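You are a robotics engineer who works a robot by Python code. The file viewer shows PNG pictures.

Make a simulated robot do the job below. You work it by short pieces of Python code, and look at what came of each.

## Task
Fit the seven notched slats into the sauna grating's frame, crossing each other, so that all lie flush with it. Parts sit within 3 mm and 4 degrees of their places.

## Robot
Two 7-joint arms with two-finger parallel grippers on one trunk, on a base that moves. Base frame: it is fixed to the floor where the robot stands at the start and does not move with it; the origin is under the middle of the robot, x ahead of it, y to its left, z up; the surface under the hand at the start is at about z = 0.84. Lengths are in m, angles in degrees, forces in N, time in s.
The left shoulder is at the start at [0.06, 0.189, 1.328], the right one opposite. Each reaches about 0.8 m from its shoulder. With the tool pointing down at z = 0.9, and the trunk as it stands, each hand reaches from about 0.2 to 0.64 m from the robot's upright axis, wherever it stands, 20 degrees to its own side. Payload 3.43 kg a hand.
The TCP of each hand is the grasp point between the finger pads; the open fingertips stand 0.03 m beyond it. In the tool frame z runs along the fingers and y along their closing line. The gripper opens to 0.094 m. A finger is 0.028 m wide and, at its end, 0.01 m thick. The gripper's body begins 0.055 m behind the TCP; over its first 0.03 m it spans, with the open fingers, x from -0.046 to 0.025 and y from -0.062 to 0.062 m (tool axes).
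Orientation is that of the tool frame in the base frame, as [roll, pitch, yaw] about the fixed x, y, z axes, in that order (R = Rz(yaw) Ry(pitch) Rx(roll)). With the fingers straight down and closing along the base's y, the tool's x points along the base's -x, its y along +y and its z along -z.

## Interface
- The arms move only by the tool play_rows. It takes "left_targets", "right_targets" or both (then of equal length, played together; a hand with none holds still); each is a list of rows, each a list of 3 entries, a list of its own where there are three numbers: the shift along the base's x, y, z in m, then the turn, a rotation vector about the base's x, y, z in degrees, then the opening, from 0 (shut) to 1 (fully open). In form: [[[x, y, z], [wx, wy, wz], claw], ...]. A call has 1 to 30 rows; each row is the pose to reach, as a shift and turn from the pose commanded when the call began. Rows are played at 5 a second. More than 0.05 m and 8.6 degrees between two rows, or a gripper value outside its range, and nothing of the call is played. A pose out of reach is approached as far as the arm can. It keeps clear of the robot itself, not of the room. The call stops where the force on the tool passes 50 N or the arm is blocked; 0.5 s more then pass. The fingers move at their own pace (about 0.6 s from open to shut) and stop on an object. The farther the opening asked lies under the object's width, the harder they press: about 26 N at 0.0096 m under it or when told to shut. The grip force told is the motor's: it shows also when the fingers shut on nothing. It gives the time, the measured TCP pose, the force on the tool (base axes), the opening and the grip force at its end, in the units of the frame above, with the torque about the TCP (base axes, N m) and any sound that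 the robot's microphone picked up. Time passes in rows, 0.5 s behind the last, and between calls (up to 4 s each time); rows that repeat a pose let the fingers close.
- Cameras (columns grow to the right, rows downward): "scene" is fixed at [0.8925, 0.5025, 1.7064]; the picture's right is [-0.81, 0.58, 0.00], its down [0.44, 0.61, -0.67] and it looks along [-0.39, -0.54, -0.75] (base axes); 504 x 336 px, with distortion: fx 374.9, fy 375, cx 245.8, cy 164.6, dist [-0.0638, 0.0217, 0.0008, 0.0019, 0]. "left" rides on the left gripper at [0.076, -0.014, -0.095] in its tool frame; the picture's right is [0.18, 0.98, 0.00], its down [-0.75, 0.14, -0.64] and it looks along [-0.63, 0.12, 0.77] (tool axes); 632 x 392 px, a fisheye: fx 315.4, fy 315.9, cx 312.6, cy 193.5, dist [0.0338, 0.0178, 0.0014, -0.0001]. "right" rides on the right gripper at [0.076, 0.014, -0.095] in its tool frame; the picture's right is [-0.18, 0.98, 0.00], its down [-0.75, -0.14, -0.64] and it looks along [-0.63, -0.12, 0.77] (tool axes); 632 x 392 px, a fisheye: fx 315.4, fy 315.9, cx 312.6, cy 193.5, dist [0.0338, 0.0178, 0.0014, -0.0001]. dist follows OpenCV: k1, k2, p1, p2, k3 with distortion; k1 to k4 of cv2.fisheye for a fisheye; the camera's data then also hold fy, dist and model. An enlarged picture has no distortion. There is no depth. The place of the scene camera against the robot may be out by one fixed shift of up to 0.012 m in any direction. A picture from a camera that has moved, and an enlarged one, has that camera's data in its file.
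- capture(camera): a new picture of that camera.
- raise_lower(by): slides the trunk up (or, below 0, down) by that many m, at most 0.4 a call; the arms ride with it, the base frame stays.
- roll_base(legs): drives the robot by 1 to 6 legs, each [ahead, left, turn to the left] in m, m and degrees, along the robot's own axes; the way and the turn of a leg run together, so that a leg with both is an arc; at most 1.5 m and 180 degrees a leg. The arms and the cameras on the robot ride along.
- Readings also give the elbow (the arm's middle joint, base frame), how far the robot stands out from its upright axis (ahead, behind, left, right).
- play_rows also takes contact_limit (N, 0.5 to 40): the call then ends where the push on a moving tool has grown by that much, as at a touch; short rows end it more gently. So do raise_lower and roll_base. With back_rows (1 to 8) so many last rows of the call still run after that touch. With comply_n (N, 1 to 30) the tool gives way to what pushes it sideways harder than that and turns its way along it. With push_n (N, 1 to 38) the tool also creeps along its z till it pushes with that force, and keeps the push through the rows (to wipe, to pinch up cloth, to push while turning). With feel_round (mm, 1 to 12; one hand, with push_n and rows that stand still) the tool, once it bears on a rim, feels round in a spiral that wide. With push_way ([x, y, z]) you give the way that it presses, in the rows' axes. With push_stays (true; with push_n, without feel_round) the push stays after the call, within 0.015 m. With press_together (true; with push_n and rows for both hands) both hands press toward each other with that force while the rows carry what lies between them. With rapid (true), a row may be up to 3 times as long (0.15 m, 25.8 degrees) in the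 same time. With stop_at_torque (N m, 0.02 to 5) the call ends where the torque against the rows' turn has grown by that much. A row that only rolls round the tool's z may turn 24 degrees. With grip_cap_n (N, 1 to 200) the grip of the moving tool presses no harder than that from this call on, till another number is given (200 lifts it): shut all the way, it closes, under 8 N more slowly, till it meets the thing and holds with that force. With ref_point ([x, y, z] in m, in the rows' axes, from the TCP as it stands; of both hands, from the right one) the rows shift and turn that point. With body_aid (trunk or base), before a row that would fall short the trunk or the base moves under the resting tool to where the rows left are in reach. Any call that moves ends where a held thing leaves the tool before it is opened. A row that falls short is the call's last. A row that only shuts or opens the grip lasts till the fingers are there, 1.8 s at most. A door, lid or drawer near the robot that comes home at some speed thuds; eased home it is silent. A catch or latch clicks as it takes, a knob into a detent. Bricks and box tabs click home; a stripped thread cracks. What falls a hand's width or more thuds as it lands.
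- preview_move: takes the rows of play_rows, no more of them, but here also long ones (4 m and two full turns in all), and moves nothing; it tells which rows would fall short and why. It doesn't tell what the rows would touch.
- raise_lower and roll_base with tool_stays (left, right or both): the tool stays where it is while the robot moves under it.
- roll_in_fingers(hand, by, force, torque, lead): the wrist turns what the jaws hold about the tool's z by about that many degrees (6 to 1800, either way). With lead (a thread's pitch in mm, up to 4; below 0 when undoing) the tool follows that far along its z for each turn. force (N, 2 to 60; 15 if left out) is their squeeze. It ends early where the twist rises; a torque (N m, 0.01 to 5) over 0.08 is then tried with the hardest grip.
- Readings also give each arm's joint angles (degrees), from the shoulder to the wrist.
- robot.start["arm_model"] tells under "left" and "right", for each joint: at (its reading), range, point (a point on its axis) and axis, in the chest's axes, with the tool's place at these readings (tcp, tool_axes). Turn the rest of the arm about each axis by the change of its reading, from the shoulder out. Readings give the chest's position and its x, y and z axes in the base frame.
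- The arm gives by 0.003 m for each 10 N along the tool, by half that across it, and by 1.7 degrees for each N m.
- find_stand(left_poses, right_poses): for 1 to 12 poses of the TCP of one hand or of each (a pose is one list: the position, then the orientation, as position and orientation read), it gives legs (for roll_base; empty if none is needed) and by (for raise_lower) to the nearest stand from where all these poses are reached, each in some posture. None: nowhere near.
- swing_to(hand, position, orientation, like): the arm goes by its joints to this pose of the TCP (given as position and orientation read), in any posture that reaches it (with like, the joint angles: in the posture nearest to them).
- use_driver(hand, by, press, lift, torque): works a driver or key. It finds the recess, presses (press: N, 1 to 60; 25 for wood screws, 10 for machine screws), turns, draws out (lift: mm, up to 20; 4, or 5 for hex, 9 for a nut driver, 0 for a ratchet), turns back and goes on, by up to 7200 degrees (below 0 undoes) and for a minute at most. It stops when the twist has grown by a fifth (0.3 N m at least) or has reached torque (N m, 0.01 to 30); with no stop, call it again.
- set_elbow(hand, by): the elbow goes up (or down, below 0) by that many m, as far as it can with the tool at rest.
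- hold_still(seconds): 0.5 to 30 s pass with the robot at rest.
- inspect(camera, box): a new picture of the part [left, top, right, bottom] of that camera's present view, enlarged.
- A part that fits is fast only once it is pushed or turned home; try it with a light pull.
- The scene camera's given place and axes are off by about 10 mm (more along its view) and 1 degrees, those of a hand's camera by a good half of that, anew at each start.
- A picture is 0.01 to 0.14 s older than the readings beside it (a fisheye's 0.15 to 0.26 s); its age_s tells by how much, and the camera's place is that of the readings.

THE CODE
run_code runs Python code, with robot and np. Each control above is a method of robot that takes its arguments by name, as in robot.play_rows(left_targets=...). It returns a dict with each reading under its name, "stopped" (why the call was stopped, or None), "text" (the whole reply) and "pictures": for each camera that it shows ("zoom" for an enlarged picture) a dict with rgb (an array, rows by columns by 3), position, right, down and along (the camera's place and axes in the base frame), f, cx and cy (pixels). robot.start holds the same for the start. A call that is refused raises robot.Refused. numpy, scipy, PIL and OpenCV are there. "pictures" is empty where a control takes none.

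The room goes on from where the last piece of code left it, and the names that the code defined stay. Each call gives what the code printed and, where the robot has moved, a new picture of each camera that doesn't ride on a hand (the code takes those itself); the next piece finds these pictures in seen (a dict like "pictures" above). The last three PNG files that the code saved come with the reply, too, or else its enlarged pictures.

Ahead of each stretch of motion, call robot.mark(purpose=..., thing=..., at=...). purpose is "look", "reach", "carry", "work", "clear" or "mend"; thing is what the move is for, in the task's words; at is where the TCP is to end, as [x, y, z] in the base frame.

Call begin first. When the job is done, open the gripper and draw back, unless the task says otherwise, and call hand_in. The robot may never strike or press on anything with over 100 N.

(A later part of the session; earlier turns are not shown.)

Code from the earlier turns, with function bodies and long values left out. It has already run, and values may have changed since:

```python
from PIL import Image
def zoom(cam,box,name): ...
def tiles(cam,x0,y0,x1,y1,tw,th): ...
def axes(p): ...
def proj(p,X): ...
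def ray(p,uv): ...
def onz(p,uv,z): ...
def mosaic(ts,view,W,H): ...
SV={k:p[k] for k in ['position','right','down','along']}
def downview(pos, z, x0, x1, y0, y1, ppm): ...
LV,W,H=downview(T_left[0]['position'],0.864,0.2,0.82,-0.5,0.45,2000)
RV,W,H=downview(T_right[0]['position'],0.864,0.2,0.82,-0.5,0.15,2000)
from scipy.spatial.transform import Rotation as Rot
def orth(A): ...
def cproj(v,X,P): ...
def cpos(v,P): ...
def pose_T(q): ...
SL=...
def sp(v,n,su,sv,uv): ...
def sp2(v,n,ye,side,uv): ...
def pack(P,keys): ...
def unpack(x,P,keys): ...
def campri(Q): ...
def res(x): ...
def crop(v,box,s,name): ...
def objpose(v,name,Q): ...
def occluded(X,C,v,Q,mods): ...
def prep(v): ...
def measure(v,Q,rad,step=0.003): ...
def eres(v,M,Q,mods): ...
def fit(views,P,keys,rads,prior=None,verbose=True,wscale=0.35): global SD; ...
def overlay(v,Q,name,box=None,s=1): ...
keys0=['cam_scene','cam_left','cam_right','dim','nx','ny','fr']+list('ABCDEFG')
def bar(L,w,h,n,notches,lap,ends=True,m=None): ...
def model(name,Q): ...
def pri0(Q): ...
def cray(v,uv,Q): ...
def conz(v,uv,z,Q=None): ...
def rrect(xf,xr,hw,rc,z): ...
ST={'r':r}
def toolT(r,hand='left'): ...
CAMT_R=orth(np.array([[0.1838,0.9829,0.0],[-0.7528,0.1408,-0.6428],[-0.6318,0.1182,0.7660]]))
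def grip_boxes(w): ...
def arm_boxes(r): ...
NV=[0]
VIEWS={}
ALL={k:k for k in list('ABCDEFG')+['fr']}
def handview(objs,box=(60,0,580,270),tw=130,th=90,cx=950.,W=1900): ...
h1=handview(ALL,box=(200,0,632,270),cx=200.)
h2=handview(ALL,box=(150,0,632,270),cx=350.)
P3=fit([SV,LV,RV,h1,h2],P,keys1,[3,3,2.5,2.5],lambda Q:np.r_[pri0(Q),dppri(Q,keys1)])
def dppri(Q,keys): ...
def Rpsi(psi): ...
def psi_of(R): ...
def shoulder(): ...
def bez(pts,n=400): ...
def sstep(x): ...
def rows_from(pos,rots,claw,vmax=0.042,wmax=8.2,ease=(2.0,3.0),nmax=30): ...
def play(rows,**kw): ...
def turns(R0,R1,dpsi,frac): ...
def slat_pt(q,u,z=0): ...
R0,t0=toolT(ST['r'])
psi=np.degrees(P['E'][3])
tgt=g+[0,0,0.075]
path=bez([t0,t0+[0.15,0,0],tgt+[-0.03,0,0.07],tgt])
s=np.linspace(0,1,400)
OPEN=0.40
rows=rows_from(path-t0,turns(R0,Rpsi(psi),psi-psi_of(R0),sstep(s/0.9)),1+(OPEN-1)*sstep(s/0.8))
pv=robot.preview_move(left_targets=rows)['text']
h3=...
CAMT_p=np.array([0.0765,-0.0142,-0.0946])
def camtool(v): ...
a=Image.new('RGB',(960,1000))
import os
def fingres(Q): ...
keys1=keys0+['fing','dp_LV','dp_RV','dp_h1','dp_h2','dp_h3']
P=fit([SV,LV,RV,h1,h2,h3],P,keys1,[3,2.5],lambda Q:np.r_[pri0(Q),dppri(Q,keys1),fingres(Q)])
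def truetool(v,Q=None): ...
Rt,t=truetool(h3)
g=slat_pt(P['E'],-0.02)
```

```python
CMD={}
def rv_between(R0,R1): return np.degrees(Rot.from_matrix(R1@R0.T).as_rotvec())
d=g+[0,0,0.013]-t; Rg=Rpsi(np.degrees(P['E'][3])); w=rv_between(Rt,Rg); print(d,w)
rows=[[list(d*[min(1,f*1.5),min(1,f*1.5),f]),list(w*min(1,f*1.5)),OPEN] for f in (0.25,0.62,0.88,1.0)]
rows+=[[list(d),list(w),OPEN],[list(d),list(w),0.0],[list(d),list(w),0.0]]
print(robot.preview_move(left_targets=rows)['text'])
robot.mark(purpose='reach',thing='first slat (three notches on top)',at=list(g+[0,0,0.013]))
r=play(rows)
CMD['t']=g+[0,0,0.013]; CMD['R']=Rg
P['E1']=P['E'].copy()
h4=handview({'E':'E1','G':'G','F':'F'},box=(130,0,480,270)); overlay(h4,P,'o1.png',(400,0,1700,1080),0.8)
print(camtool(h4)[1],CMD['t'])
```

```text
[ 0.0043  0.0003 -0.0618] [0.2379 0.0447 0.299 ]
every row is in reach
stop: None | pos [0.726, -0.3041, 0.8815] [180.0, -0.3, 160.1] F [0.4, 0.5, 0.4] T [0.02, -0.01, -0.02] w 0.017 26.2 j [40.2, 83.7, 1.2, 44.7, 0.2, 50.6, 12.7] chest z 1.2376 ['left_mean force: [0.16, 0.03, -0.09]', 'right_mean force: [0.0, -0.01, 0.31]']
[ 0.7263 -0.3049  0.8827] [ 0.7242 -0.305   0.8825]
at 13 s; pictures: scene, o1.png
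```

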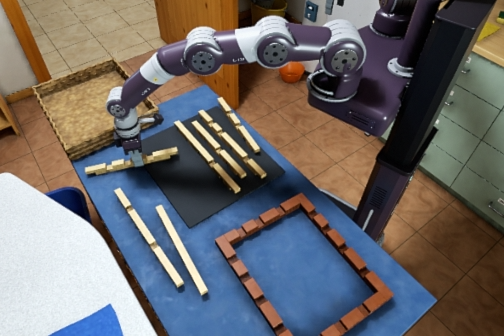

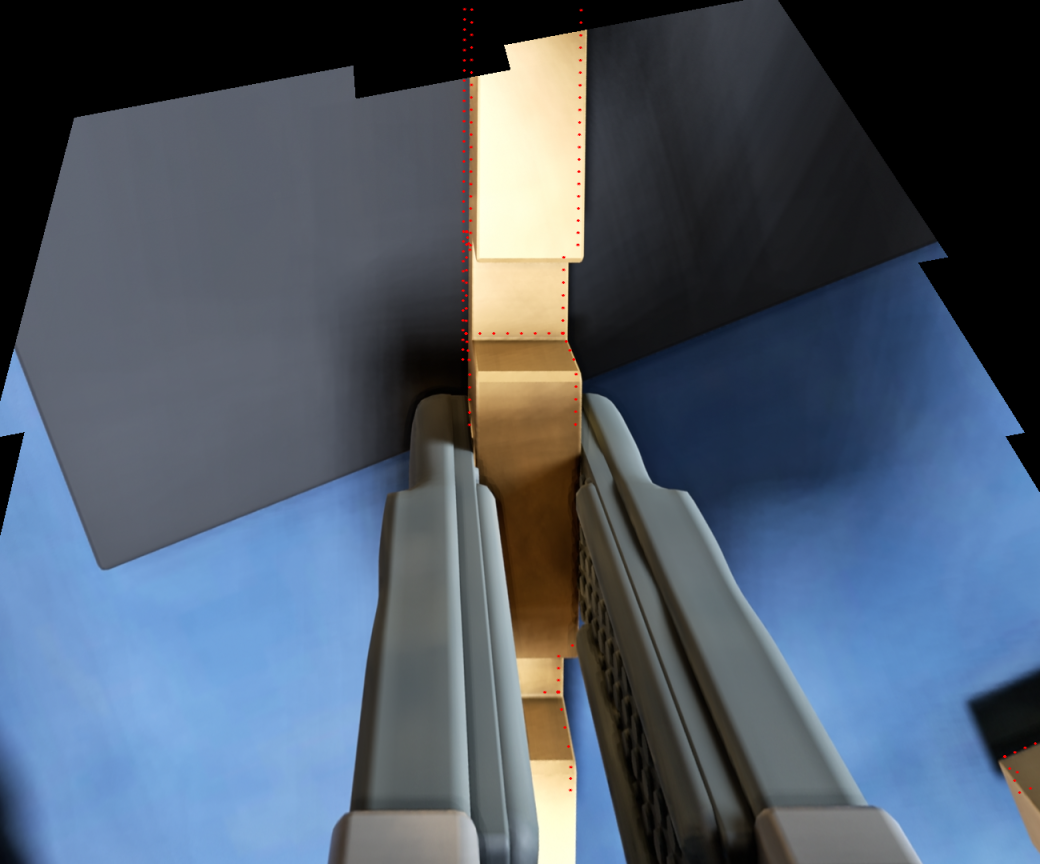

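```python
def dppri(Q,keys):
    o=[Q[k]/(np.array([.006,.006,.001,.002,.002,.02]) if k in('dp_LV','dp_RV','dp_h1') else np.array([.001,.001,.001,.002,.002,.002])) for k in keys if k.startswith('dp_')]
    return np.concatenate(o) if o else np.zeros(0)
SH=shoulder()
def travel(t0,R0,t1,R1,dpsi,ztop,v0=0.025,v1=0.01,hb0=0.3,hb1=0.3,c0=0.,c1=0.,polar=0.,**kw):
    z0,z1=t0[2],t1[2]
    hz=np.vstack([np.linspace([0,z0],[0,z0+v0],30)[:-1],bez([[0,z0+v0],[0,ztop],[hb0,ztop]],120)[:-1],np.linspace([hb0,ztop],[1-hb1,ztop],150)[:-1],
        bez([[1-hb1,ztop],[1,ztop],[1,z1+v1]],120)[:-1],np.linspace([1,z1+v1],[1,z1],30)])
    h=hz[:,0]; xy=t0[:2]+(t1-t0)[:2]*h[:,None]
    a,b=(t0-SH)[:2],(t1-SH)[:2]; an=np.arctan2(a[1],a[0])*(1-h)+np.arctan2(b[1],b[0])*h; rr=np.linalg.norm(a)*(1-h)+np.linalg.norm(b)*h
    xy=xy*(1-polar)+polar*(SH[:2]+rr[:,None]*np.c_[np.cos(an),np.sin(an)])
    return rows_from(np.c_[xy,hz[:,1]]-t0,turns(R0,R1,dpsi,h),c0+(c1-c0)*sstep(h/0.7),**kw)
SLOT={'A':0,'F':1,'E':2,'C':3,'G':0,'D':1,'B':2}
def slot_T(n,Q):
    R,t=pose_T(Q['fr'])
    if SL[n][0]=='s': return R,t+R@[0,Q['ny'][SLOT[n]],0]
    return R@Rot.from_euler('z',90,degrees=True).as_matrix(),t+R@[Q['nx'][SLOT[n]],0,0]
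def carry(n,Rs,ts,thing,dpsi_hint,hover=0.030,polar=0.,lift=0.07):
    R0,t0=CMD['R'],CMD['t']; Rd,td=slot_T(n,P)
    Rr=Rd@Rs.T; R1=Rr@R0; t1=td+Rr@(t0-ts)+[0,0,hover]
    dpsi=(psi_of(R1)-psi_of(R0)-dpsi_hint+180)%360-180+dpsi_hint
    rows=travel(t0,R0,t1,R1,dpsi,max(t0[2],t1[2]-hover)+lift,polar=polar,v1=0.004,hb0=0.25,hb1=0.25)
    pv=robot.preview_move(left_targets=rows)['text']; print(len(rows),round(dpsi,1),t1,pv)
    if 'every' not in pv: return None
    robot.mark(purpose='carry',thing=thing,at=[float(x) for x in t1-[0,0,hover]])
    r=play(rows); CMD['R'],CMD['t']=R1,t1
    return r
def sceneview(objs,box=(205,180,405,336)):
    ts=tiles('scene',*box,84,56)
    v={k:SV[k] for k in ['position','right','down','along','f','cam','Rn']}
    v.update(cx=(245.8-box[0])*6+10,cy=(164.6-box[1])*6+10)
    v['rgb']=mosaic(ts,v,(box[2]-box[0])*6+40,(box[3]-box[1])*6+20); v['objs']=dict(objs); v['occl']=arm_boxes(ST['r'])
    NV[0]+=1; v['name']='s%d'%NV[0]; VIEWS[v['name']]=v
    return v
def T_pose(R,t):
    e=Rot.from_matrix(R).as_euler('xyz'); return np.r_[t,e[2],e[1],e[0]]
Rs,ts=pose_T(np.r_[P['E'][:5],0])
r=carry('E',Rs,ts,'first slat (three notches on top)',18)
Rd,td=slot_T('E',P); P['Eh']=T_pose(Rd,td+[0,0,0.03])
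s5=sceneview({'fr':'fr','E':'Eh'}); h6=handview({'fr':'fr','E':'Eh'},box=(0,0,632,270))
overlay(s5,P,'o1.png',s=1.2); overlay(h6,P,'o2.png',s=0.7); print(camtool(h6)[1],CMD['t'])
```

```text
19 17.7 [0.5251 0.267  0.9077] every row is in reach
stop: None | pos [0.5272, 0.2661, 0.9076] [179.8, 3.4, 177.4] F [-0.4, -0.3, -0.2] T [0.03, 0.02, 0.02] w 0.017 26.1 j [120.3, 44.2, 28.9, 93.4, 12.4, 11.4, -61.9] chest z 1.2394 []
[0.527  0.2663 0.9079] [0.5251 0.267  0.9077]
at 17 s; pictures: scene, o1.png, o2.png
```

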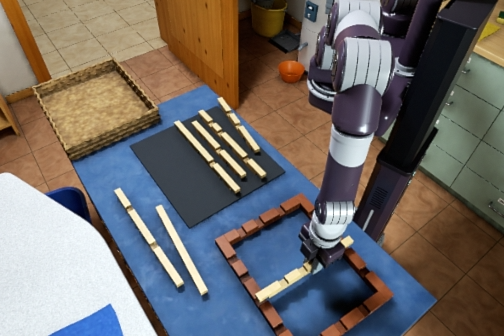

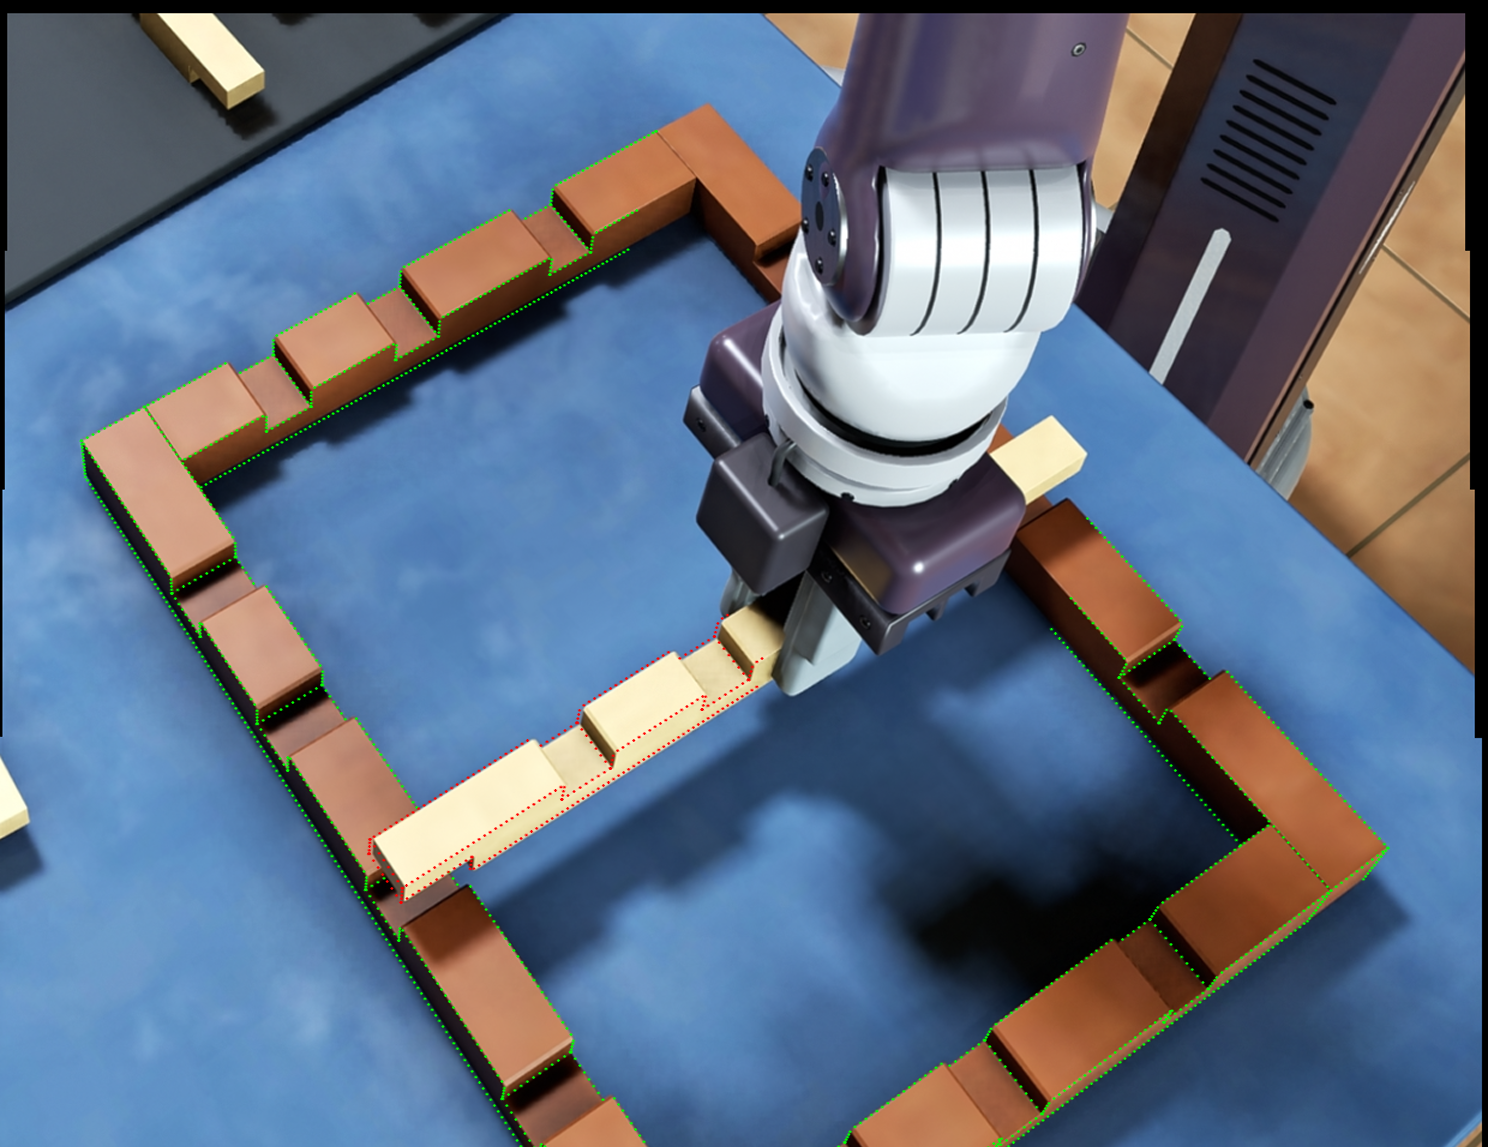

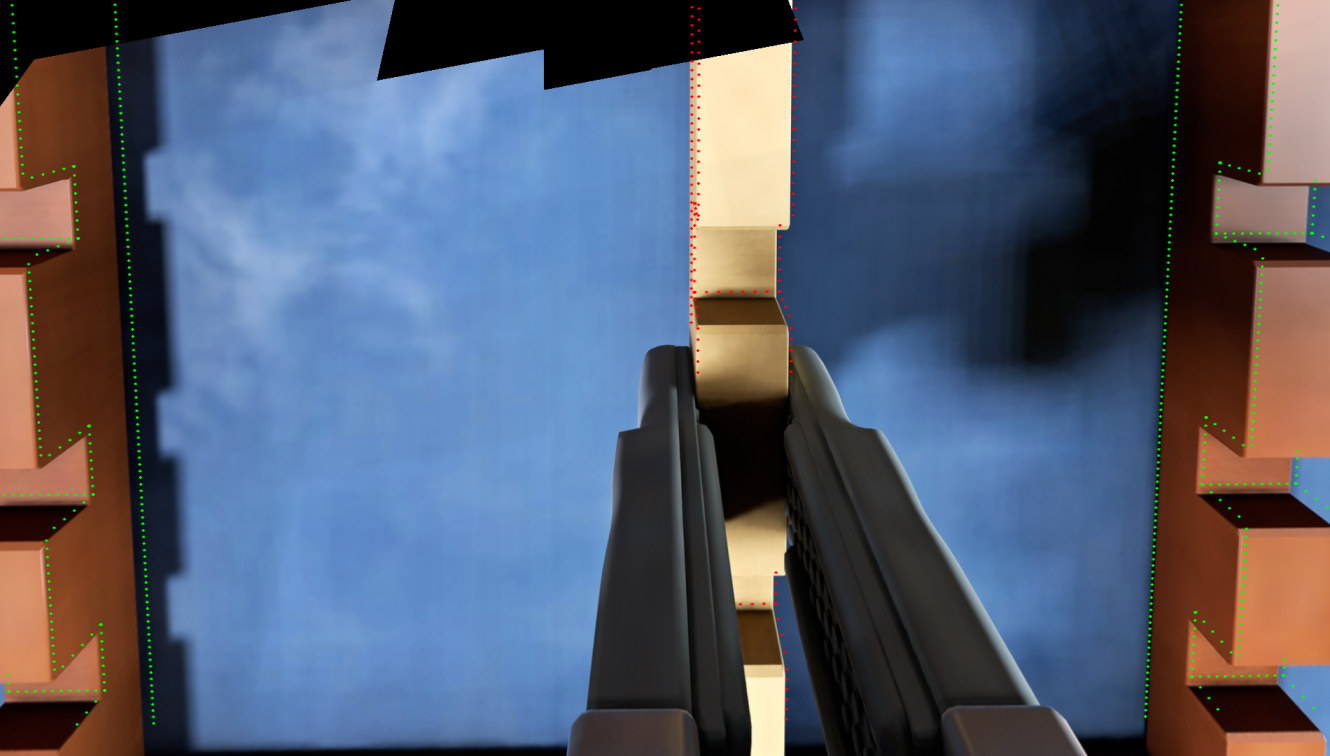

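```python
def arm_boxes(r):
    R,t=toolT(r); B=list(grip_boxes(r['left_width'])[:4])+[[[-0.026,-0.06,-0.10],[0.026,0.06,-0.053]],[[-0.05,-0.022,-0.10],[0,0.022,-0.055]],[[-0.04,-0.04,-0.25],[0.04,0.04,-0.1]]]
    return [((R,t),np.array(B))]
s5['occl']=arm_boxes(ST['r'])
P=fit([s5],P,['Eh'],[8,5,3],lambda Q:(Q['Eh']-P['Eh'])/np.array([.003,.003,.001,.01,.01,.01]))
P=fit([h6],P,['dp_h6'],[20,12,8,4],lambda Q:Q['dp_h6']/.005); print(P['dp_h6'])
keys1=keys0+['fing','dp_LV','dp_RV','dp_h1','dp_h2','dp_h3','dp_h6','Eh']
P=fit([SV,LV,RV,h1,h2,h3,s5,h6],P,keys1,[4,3,2.5],lambda Q:np.r_[pri0(Q),dppri(Q,keys1),fingres(Q),Q['Eh'][5]/.01])
for k in keys1: print(k,P[k],SD[k])
def relerr(n,key,Q=None):
    Q=Q or P; Rd,td=slot_T(n,Q); R,t=pose_T(Q[key])
    e=(t-td)@Rd; a=np.degrees(Rot.from_matrix(Rd.T@R).as_rotvec())
    print(n,'offset along,across,up (mm)',np.round(e*1e3,2),'roll,pitch,yaw',np.round(a,2)); return e,a
relerr('E','Eh')
overlay(s5,P,'o1.png',(250,300,1000,820),2); overlay(h6,P,'o2.png',s=0.7)
print(truetool(h6)[1],CMD['t'])
```

```text
rad 8 n 759 med 0.29 | rad 5 n 759 med 0.28 | rad 3 n 747 med 0.28 | 
rad 20 n 277 med 1.32 | rad 12 n 283 med 1.11 | rad 8 n 250 med 0.87 | rad 4 n 245 med 0.73 | 
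[-0.003   0.001   0.      0.001  -0.0013  0.0007]
rad 4 n 8670 med 0.27 | rad 3 n 8463 med 0.25 | rad 2.5 n 8336 med 0.24 | 
cam_scene [-0.004   0.0015 -0.0097 -0.0096 -0.002  -0.0148] [0.0019 0.0018 0.0021 0.0011 0.0015 0.0014]
cam_left [-0.0001 -0.0005 -0.0077  0.0006  0.0046  0.0068] [0.0006 0.0008 0.0014 0.0012 0.0015 0.0015]
cam_right [ 0.0005 -0.0005  0.0038 -0.0026  0.0015  0.0019] [0.0034 0.0029 0.0028 0.0024 0.0046 0.0053]
dim [0.2815 0.3517 0.018  0.0258 0.0236 0.0191 0.0265 0.0258 0.012  0.0191 0.0001] [0.0006 0.0007 0.0001 0.0001 0.0002 0.0002 0.0003 0.001  0.0001 0.0002 0.0003]
nx [-0.056   0.0141  0.0701] [0.0002 0.0002 0.0002]
ny [-0.104  -0.048   0.018   0.0939] [0.0003 0.0002 0.0002 0.0003]
fr [ 0.5469  0.2475  0.8651 -0.0455] [0.0012 0.001  0.0016 0.0017]
A [ 0.3856 -0.2649  0.8703  1.4348] [0.001  0.001  0.0017 0.0018]
B [ 0.4533 -0.2084  0.8702  1.5917] [0.001  0.0009 0.0016 0.0018]
C [ 0.5003 -0.2075  0.8702  1.5917] [0.0011 0.0009 0.0016 0.0019]
D [ 0.5473 -0.2065  0.8702 -1.5499] [0.0011 0.001  0.0016 0.0019]
E [ 0.7428 -0.3125  0.8687 -0.3537  0.0564 -0.0094] [0.0014 0.0012 0.0016 0.0018 0.0015 0.0068]
F [ 0.7624  0.027   0.8623 -1.6478] [0.0013 0.001  0.0016 0.002 ]
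G [ 0.8171 -0.0578  0.8623 -1.531 ] [0.0014 0.0011 0.0016 0.0019]
fing [0.0136 0.0002 0.03   0.0003 0.0001 0.    ] [0.0003 0.0004 0.0005 0.0006 0.0006 0.0007]
dp_LV [ 0.0008  0.0002  0.0004  0.      0.0003 -0.0012] [0.001  0.001  0.0006 0.0012 0.0013 0.0013]
dp_RV [ 0.0029  0.0006 -0.0001  0.0002 -0.0002 -0.0042] [0.0036 0.0035 0.001  0.0019 0.0019 0.0068]
dp_h1 [ 0.0025  0.0033 -0.0003  0.0004  0.0004  0.0078] [0.0009 0.0011 0.0007 0.0013 0.0012 0.0013]
dp_h2 [ 0.0006  0.0005 -0.0002 -0.     -0.0002 -0.0002] [0.0008 0.0008 0.0006 0.0013 0.0012 0.0012]
dp_h3 [-0.0002 -0.0008 -0.0002 -0.0003  0.0001 -0.0005] [0.0008 0.0008 0.0006 0.0017 0.0018 0.0013]
dp_h6 [-0.0007  0.0002  0.0003  0.001  -0.0002  0.0004] [0.0008 0.0009 0.0006 0.0013 0.0014 0.0013]
Eh [ 0.547   0.266   0.8947 -0.0449 -0.0075  0.0004] [0.0012 0.001  0.0017 0.0023 0.0051 0.0077]
E offset along,across,up (mm) [-0.8   0.54 29.62] roll,pitch,yaw [ 0.02 -0.43  0.04]
[0.526  0.2667 0.9082] [0.5251 0.267  0.9077]
at 17 s; pictures: o1.png, o2.png
```

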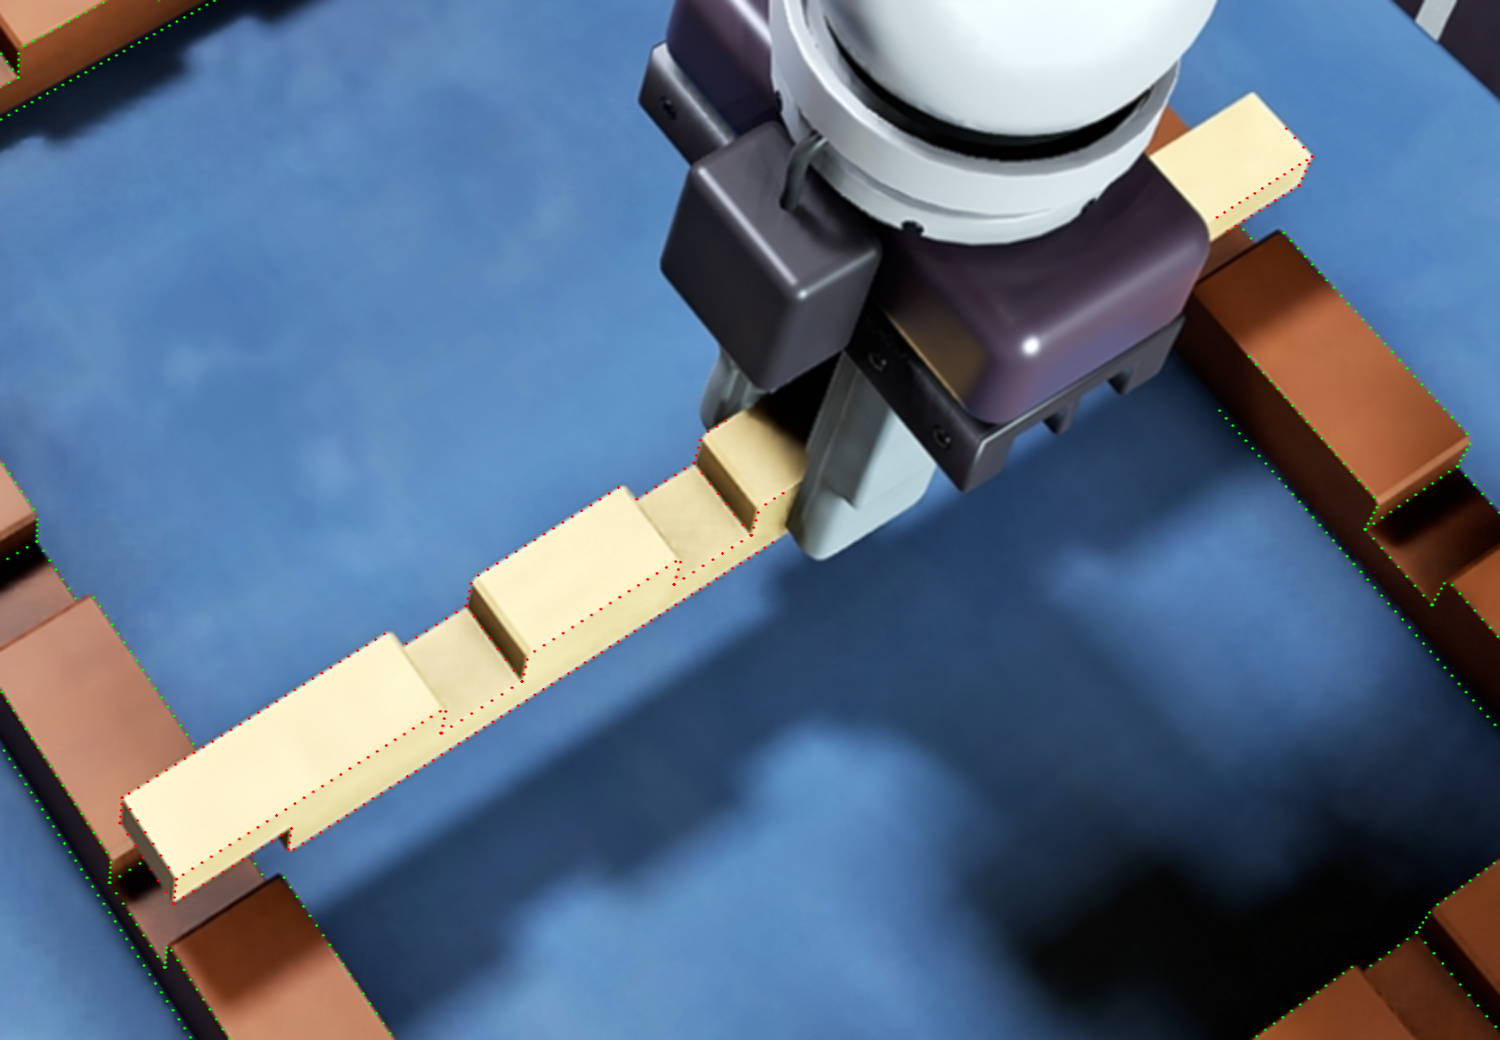

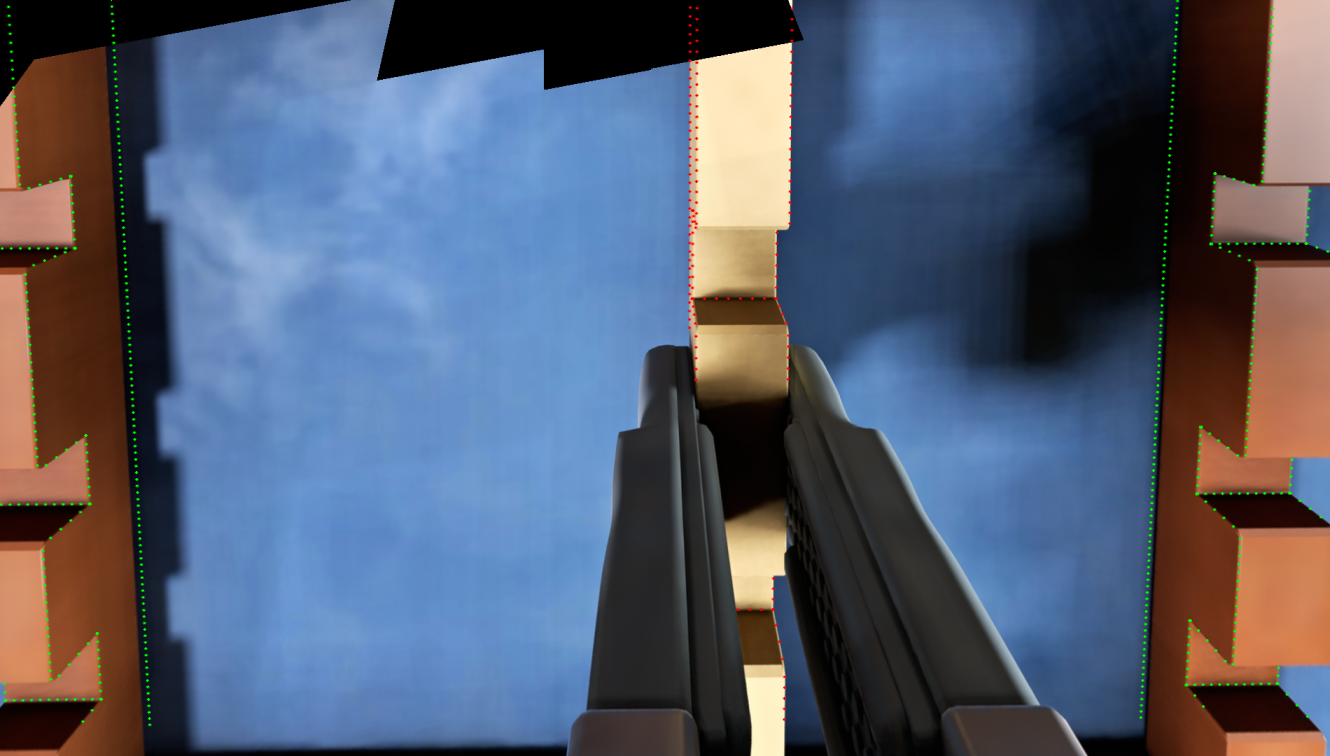

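```python
def lower(n,key,thing,over=0.0012,limit=8):
    Rd,td=slot_T(n,P); R,t=pose_T(P[key]); Rr=Rd@R.T; t0=CMD['t']
    d=td+Rr@(t0-t)-t0; w=np.degrees(Rot.from_matrix(Rr).as_rotvec()); H=-d[2]
    hs=[h for h in (0.034,0.029,0.024,0.019,0.015,0.012,0.009,0.006,0.003,0.0005) if h<H-0.003]+[-over,-over]
    rows=[[[float(d[0]*f),float(d[1]*f),float(h-H)],[float(x) for x in w*f],0.0] for h,f in zip(hs,[0.6]+[1]*20)]
    print('corr',np.round(d*1e3,2),np.round(w,2))
    robot.mark(purpose='carry',thing=thing,at=[float(x) for x in t0+d])
    r=play(rows,contact_limit=limit); CMD['t']=t0+d-[0,0,over]; CMD['R']=Rr@CMD['R']
    print(CMD['t']); return r
r=lower('E','Eh','first slat (three notches on top)')
P['Ep']=T_pose(*slot_T('E',P))
s7=sceneview({'fr':'fr','E':'Ep'}); h8=handview({'fr':'fr','E':'Ep'},box=(0,0,632,270))
overlay(s7,P,'o1.png',(250,300,1000,820),2)
```

```text
corr [  0.87  -0.56 -29.46] [-0.    0.43 -0.04]
stop: None | pos [0.5275, 0.2662, 0.878] [179.9, 3.0, 177.5] F [-0.3, -1.1, 1.1] T [-0.04, -0.21, -0.05] w 0.017 25.8 j [120.1, 49.4, 29.4, 89.4, 12.7, 10.1, -62.1] chest z 1.2394 []
[0.526  0.2664 0.8771]
at 20 s; pictures: scene, o1.png
```

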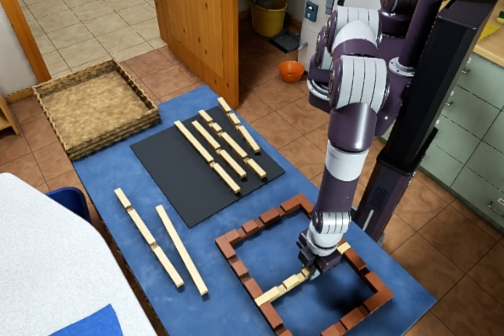

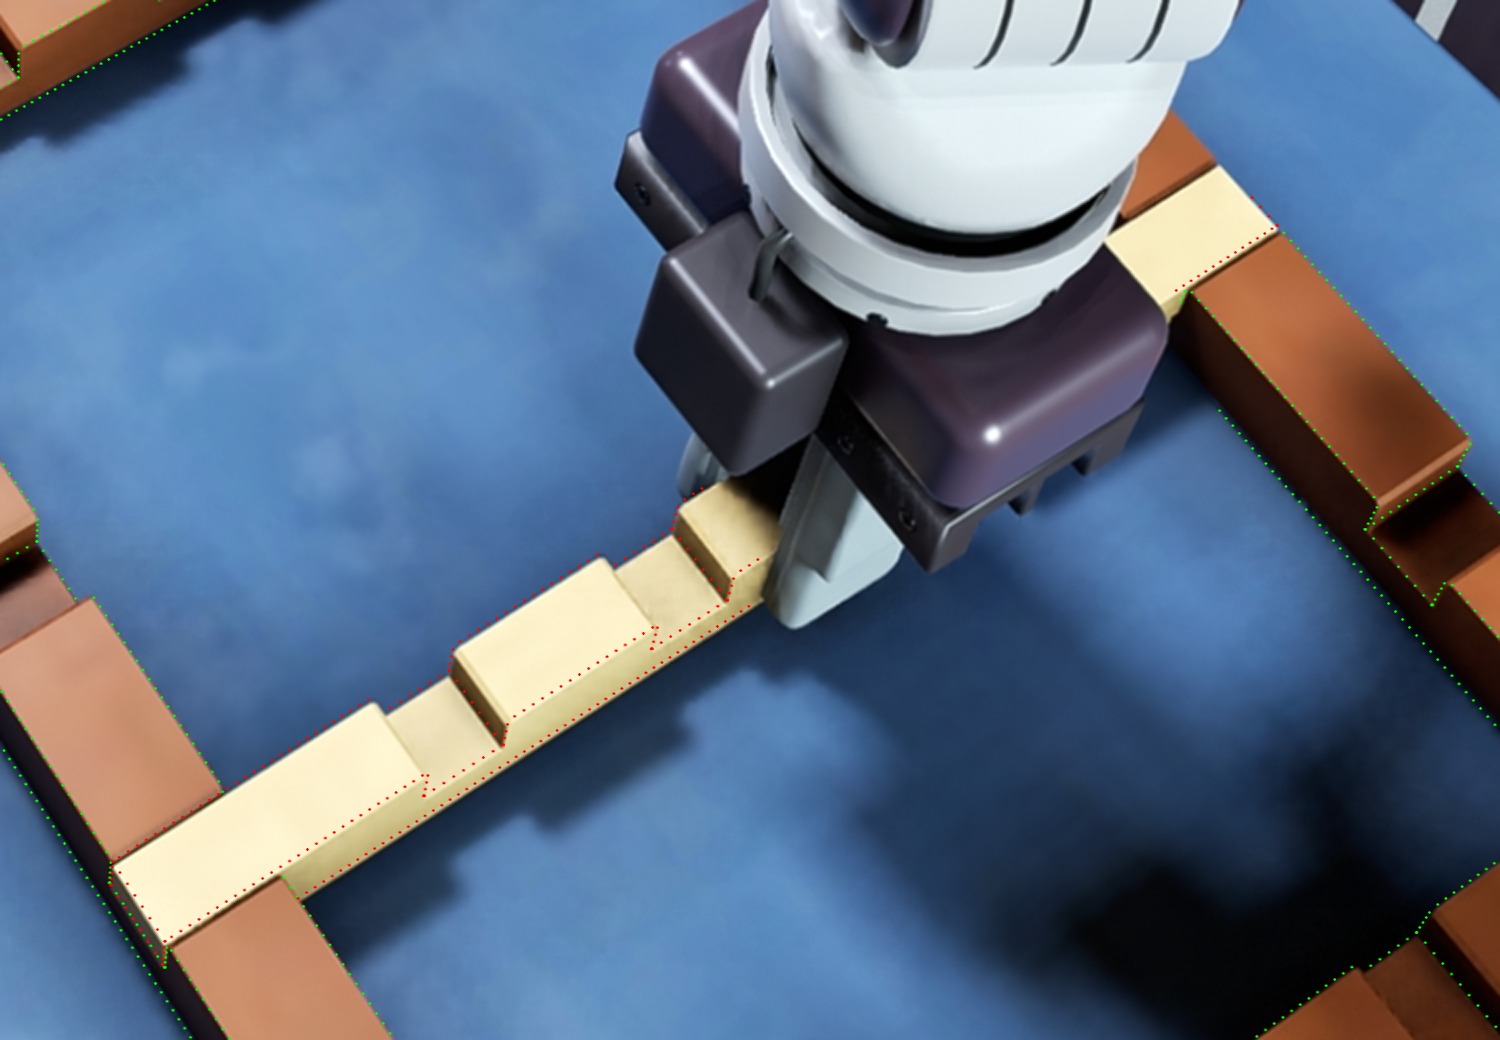

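```python
def check(n,views,extra=()):
    global P
    key=n+'p'; p0=P[key].copy(); dk=[v['dpose'] for v in views if 'dpose' in v]
    for v in views:
        if 'dpose' in v: P=fit([v],P,[v['dpose']],[14,9,5],lambda Q:Q[v['dpose']]/.003,verbose=False)
    ks=[key]+dk+list(extra)
    P=fit(views,P,ks,[5,3,2.5],lambda Q:np.r_[dppri(Q,dk),(Q[key]-p0)/np.array([.003,.003,.003,.02,.02,.01])],verbose=False)
    for v in views:
        if 'dpose' in v: print('tool by vision',truetool(v)[1],round(psi_of(truetool(v)[0]),2),'cmd',CMD['t'],round(psi_of(CMD['R']),2))
    return relerr(n,key)
check('E',[s7,h8])
def release(thing,up=0.045):
    robot.mark(purpose='clear',thing=thing,at=[float(x) for x in CMD['t']+[0,0,up]])
    rows=[[[0,0,0],[0,0,0],OPEN],[[0,0,0.002],[0,0,0],OPEN],[[0,0,0.016],[0,0,0],OPEN],[[0,0,up],[0,0,0],OPEN]]
    r=play(rows); CMD['t']=CMD['t']+[0,0,up]; return r
def reach(n,u,psi_hint,thing,polar=0.5,ztop=0.96):
    q=P[n]; g=slat_pt(q,u)+[0,0,0.013]; psi=(np.degrees(q[3])-psi_hint+90)%180-90+psi_hint
    R0,t0=CMD['R'],CMD['t']; R1=Rpsi(psi); dpsi=(psi-psi_of(R0)+180)%360-180
    rows=travel(t0,R0,g,R1,dpsi,ztop,v0=0.001,v1=0.03,hb0=0.2,hb1=0.25,c0=OPEN,c1=OPEN,polar=polar,ease=(1.5,3.0),nmax=27)
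    e=rows[-1]; rows+=[[e[0],e[1],OPEN],[e[0],e[1],0.0],[e[0],e[1],0.0]]
    pv=robot.preview_move(left_targets=rows)['text']; print(len(rows),round(dpsi,1),g,pv)
    if 'every' not in pv: return None
    robot.mark(purpose='reach',thing=thing,at=[float(x) for x in g])
    r=play(rows); CMD['R'],CMD['t']=R1,g
    return r
r=release('first slat (three notches on top)')
CMD['t']=CMD['t']+[0.0006,0,0.0003]
r=reach('B',-0.013,90,'second slat (long, one notch beneath)')
P['B1']=P['B'].copy()
h9=handview({'A':'A','B':'B1','C':'C','D':'D'},box=(0,0,632,270)); overlay(h9,P,'o1.png',s=0.7)
```

```text
tool by vision [0.5277 0.2672 0.8778] -2.4 cmd [0.526  0.2664 0.8771] -2.47
E offset along,across,up (mm) [ 0.35  0.72 -0.72] roll,pitch,yaw [ 0.06  0.08 -0.08]
stop: None | pos [0.5285, 0.2664, 0.9208] [179.9, 3.0, 177.5] F [0.4, -1.2, 0.1] T [0.01, -0.02, 0.02] w 0.0379 0.0 j [120.2, 42.4, 28.0, 94.6, 9.7, 13.3, -59.2] chest z 1.2394 []
19 93.7 [ 0.4536 -0.2214  0.8832] every row is in reach
stop: None | pos [0.4551, -0.2228, 0.8835] [179.9, 0.1, -88.7] F [0.5, -0.9, 1.8] T [0.2, 0.04, -0.06] w 0.0174 26.0 j [24.4, 34.6, 47.3, 98.1, 68.0, 0.1, 71.8] chest z 1.24 ['left_mean force: [-0.02, 0.03, 0.47]', 'right_mean force: [0.07, -0.02, 0.01]']
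at 26 s; pictures: scene, o1.png
```

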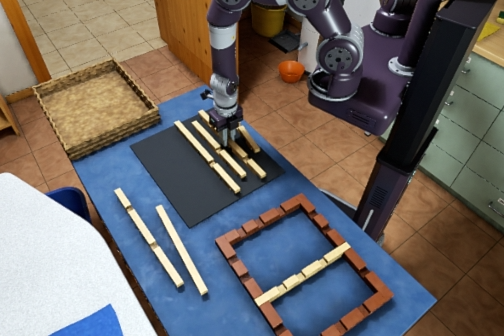

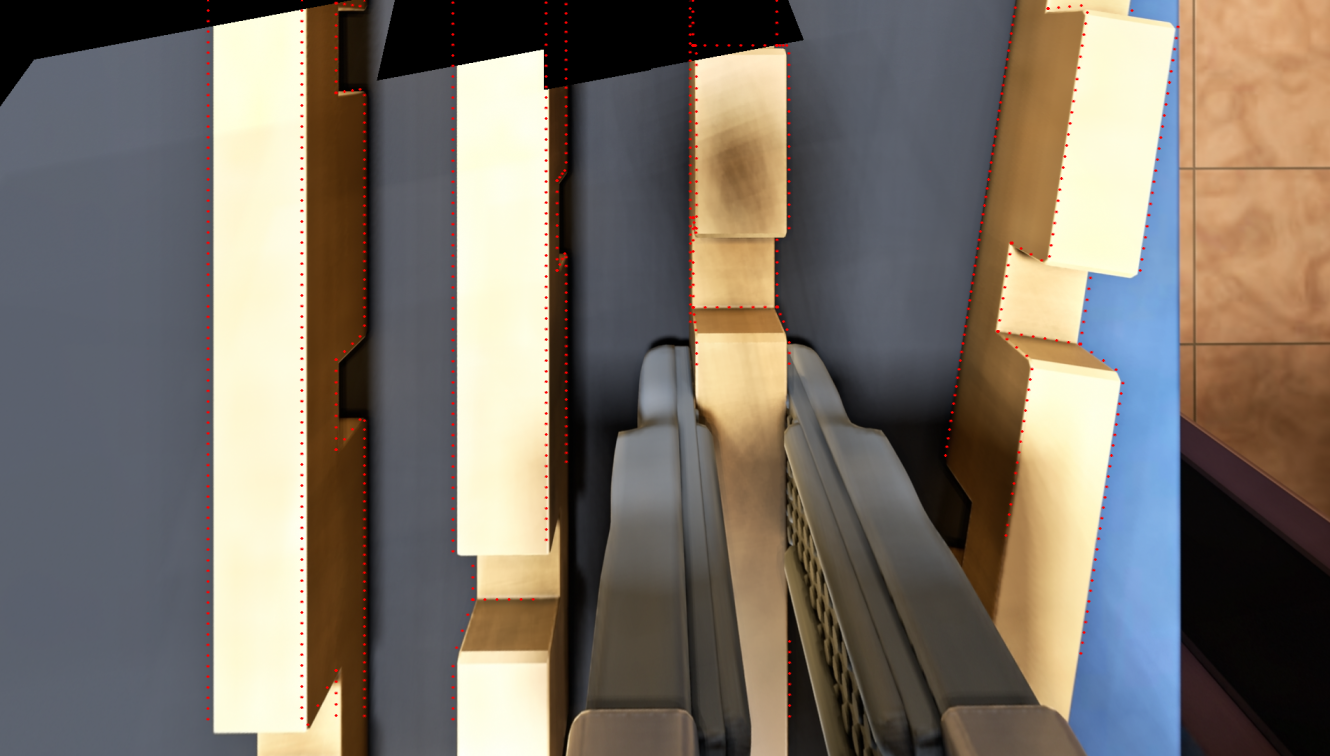

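```python
P=fit([h9],P,['dp_h9'],[14,9,5],lambda Q:Q['dp_h9']/.003,verbose=False)
P['B1']=np.r_[P['B1'],0,0]
keys1=keys0+['fing','dp_LV','dp_RV','dp_h1','dp_h2','dp_h3','dp_h6','Eh','dp_h9','B1']
P=fit([SV,LV,RV,h1,h2,h3,s5,h6,h9],P,keys1,[3,2.5],lambda Q:np.r_[pri0(Q),dppri(Q,keys1),fingres(Q),Q['Eh'][5]/.01,Q['B1'][4:]/.005,(Q['B1'][2]-Q['B'][2])/.0003])
for k in keys1: print(k,P[k],SD[k])
print('tool',truetool(h9)[1],psi_of(truetool(h9)[0]),CMD['t'],psi_of(CMD['R']),rv_between(CMD['R'],truetool(h9)[0]))
CMD['t']=0.5*(CMD['t']+truetool(h9)[1])
Rs,ts=pose_T(np.r_[P['B1'][:4]])
THING='second slat (long, one notch beneath)'
r=carry('B',Rs,ts,THING,0,polar=0.6)
PLACED={'fr':'fr','E':'Ep'}
def hovercheck(n):
    global P
    key=n+'h'; Rd,td=slot_T(n,P); P[key]=T_pose(Rd,td+[0,0,0.03]); p0=P[key].copy()
    objs=dict(PLACED); objs[n]=key
    s=sceneview(objs); h=handview(objs,box=(0,0,632,270))
    P=fit([s],P,[key],[10,6,3],lambda Q:(Q[key]-p0)/np.array([.003,.003,.001,.01,.01,.01]),verbose=False)
    P=fit([h],P,[h['dpose']],[20,12,8,4],lambda Q:Q[h['dpose']]/.003,verbose=False)
    pk=[v for k,v in PLACED.items()]; P0={k:P[k].copy() for k in pk}; ks=[key,h['dpose']]+pk
    def pr(Q): return np.concatenate([dppri(Q,ks),(Q[key]-p0)/np.array([.005,.005,.003,.02,.02,.01])]+[(Q[k]-P0[k])/np.array([.001,.001,.0001 if k=='fr' else .0005,.005,.003,.005])[:len(P0[k])] for k in pk])
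    P=fit([s,h],P,ks,[5,3,2.5],pr)
    print('frame moved',P['fr']-P0['fr'],'sd',SD[key]); print('tool by vision',truetool(h)[1],round(psi_of(truetool(h)[0]),2),'cmd',CMD['t'],round(psi_of(CMD['R']),2))
    for k in PLACED:
        if k!='fr': relerr(k,PLACED[k])
    relerr(n,key)
    overlay(s,P,'o1.png',(40,60,1220,956),1.2); overlay(h,P,'o2.png',s=0.7)
    return s,h
sB,hB=hovercheck('B')
```

```text
rad 3 n 8687 med 0.25 | rad 2.5 n 8611 med 0.25 | 
cam_scene [-0.0036  0.0013 -0.0097 -0.0097 -0.0021 -0.0148] [0.0018 0.0016 0.0019 0.0011 0.0015 0.0013]
cam_left [-0.     -0.0006 -0.0081  0.0005  0.0045  0.0069] [0.0005 0.0008 0.0011 0.0011 0.0014 0.0014]
cam_right [ 0.0006 -0.0005  0.0038 -0.0027  0.0015  0.0019] [0.0033 0.0028 0.0027 0.0024 0.0046 0.0053]
dim [0.2815 0.3516 0.018  0.0258 0.0237 0.0191 0.0265 0.0259 0.012  0.0191 0.0001] [0.0005 0.0006 0.0001 0.0001 0.0002 0.0002 0.0003 0.0009 0.0001 0.0002 0.0003]
nx [-0.056   0.0141  0.0701] [0.0002 0.0002 0.0002]
ny [-0.104  -0.048   0.0179  0.0939] [0.0003 0.0002 0.0002 0.0002]
fr [ 0.5466  0.2477  0.8652 -0.0455] [0.0009 0.0009 0.0014 0.0016]
A [ 0.3853 -0.2647  0.8703  1.4348] [0.0006 0.0007 0.0014 0.0017]
B [ 0.4531 -0.2082  0.8703  1.5917] [0.0006 0.0006 0.0014 0.0017]
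C [ 0.5001 -0.2073  0.8703  1.5917] [0.0006 0.0006 0.0014 0.0018]
D [ 0.547  -0.2063  0.8703 -1.5499] [0.0006 0.0006 0.0014 0.0017]
E [ 0.7426 -0.3123  0.8688 -0.3538  0.0563 -0.0095] [0.0009 0.0008 0.0014 0.0018 0.0015 0.0068]
F [ 0.7621  0.0273  0.8624 -1.6477] [0.0009 0.0008 0.0014 0.0019]
G [ 0.8168 -0.0576  0.8624 -1.5309] [0.0009 0.0008 0.0014 0.0018]
fing [0.0136 0.0003 0.03   0.0005 0.0001 0.    ] [0.0003 0.0004 0.0005 0.0006 0.0005 0.0007]
dp_LV [ 0.0008  0.0004  0.0002  0.0001  0.0004 -0.0011] [0.0009 0.0009 0.0006 0.0011 0.0012 0.0012]
dp_RV [ 0.0027  0.0008 -0.0001  0.0002 -0.0003 -0.0042] [0.0036 0.0034 0.001  0.0019 0.0019 0.0068]
dp_h1 [ 0.0023  0.0032 -0.0004  0.0004  0.0005  0.0079] [0.0009 0.0011 0.0007 0.0013 0.0012 0.0012]
dp_h2 [ 0.0005  0.0005 -0.0003 -0.     -0.0001 -0.0001] [0.0008 0.0008 0.0006 0.0012 0.0011 0.0011]
dp_h3 [-0.0002 -0.0007 -0.0004 -0.0004  0.0002 -0.0004] [0.0007 0.0007 0.0006 0.0016 0.0018 0.0013]
dp_h6 [-0.0006  0.0003  0.0002  0.0011 -0.0001  0.0005] [0.0008 0.0008 0.0005 0.0012 0.0014 0.0012]
Eh [ 0.5466  0.2662  0.8948 -0.0447 -0.0077  0.0003] [0.001  0.0009 0.0014 0.0022 0.0048 0.0075]
dp_h9 [ 0.0001 -0.0003  0.0007  0.0001  0.0002 -0.0004] [0.0008 0.0008 0.0005 0.0015 0.0016 0.0013]
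B1 [ 0.4528 -0.2083  0.8702  1.6007 -0.0001  0.0001] [0.0008 0.0007 0.0014 0.0076 0.005  0.0049]
tool [ 0.454  -0.2223  0.8832] 91.26291267622027 [ 0.4536 -0.2214  0.8832] 91.19772680796204 [ 0.0468 -0.0197  0.0652]
16 -4.3 [0.6166 0.2309 0.9082] every row is in reach
stop: None | pos [0.6188, 0.2302, 0.9078] [180.0, -0.1, -92.8] F [-0.6, 1.4, -0.4] T [0.0, 0.03, 0.01] w 0.0174 25.6 j [106.8, 68.9, -11.8, 102.8, 0.3, 20.2, 52.9] chest z 1.2413 []
rad 5 n 1068 med 0.3 | rad 3 n 1044 med 0.28 | rad 2.5 n 1043 med 0.29 | 
frame moved [ 0.0002  0.0004 -0.     -0.0003] sd [0.0002 0.0003 0.0007 0.0023 0.007  0.008 ]
tool by vision [0.6182 0.2309 0.9072] 87.02 cmd [0.6166 0.2309 0.9082] 86.88
E offset along,across,up (mm) [ 0.27  0.32 -0.7 ] roll,pitch,yaw [0.09 0.01 0.03]
B offset along,across,up (mm) [ 0.06 -1.99 28.72] roll,pitch,yaw [-0.03  0.24 -0.36]
at 31 s; pictures: scene, o1.png, o2.png
```

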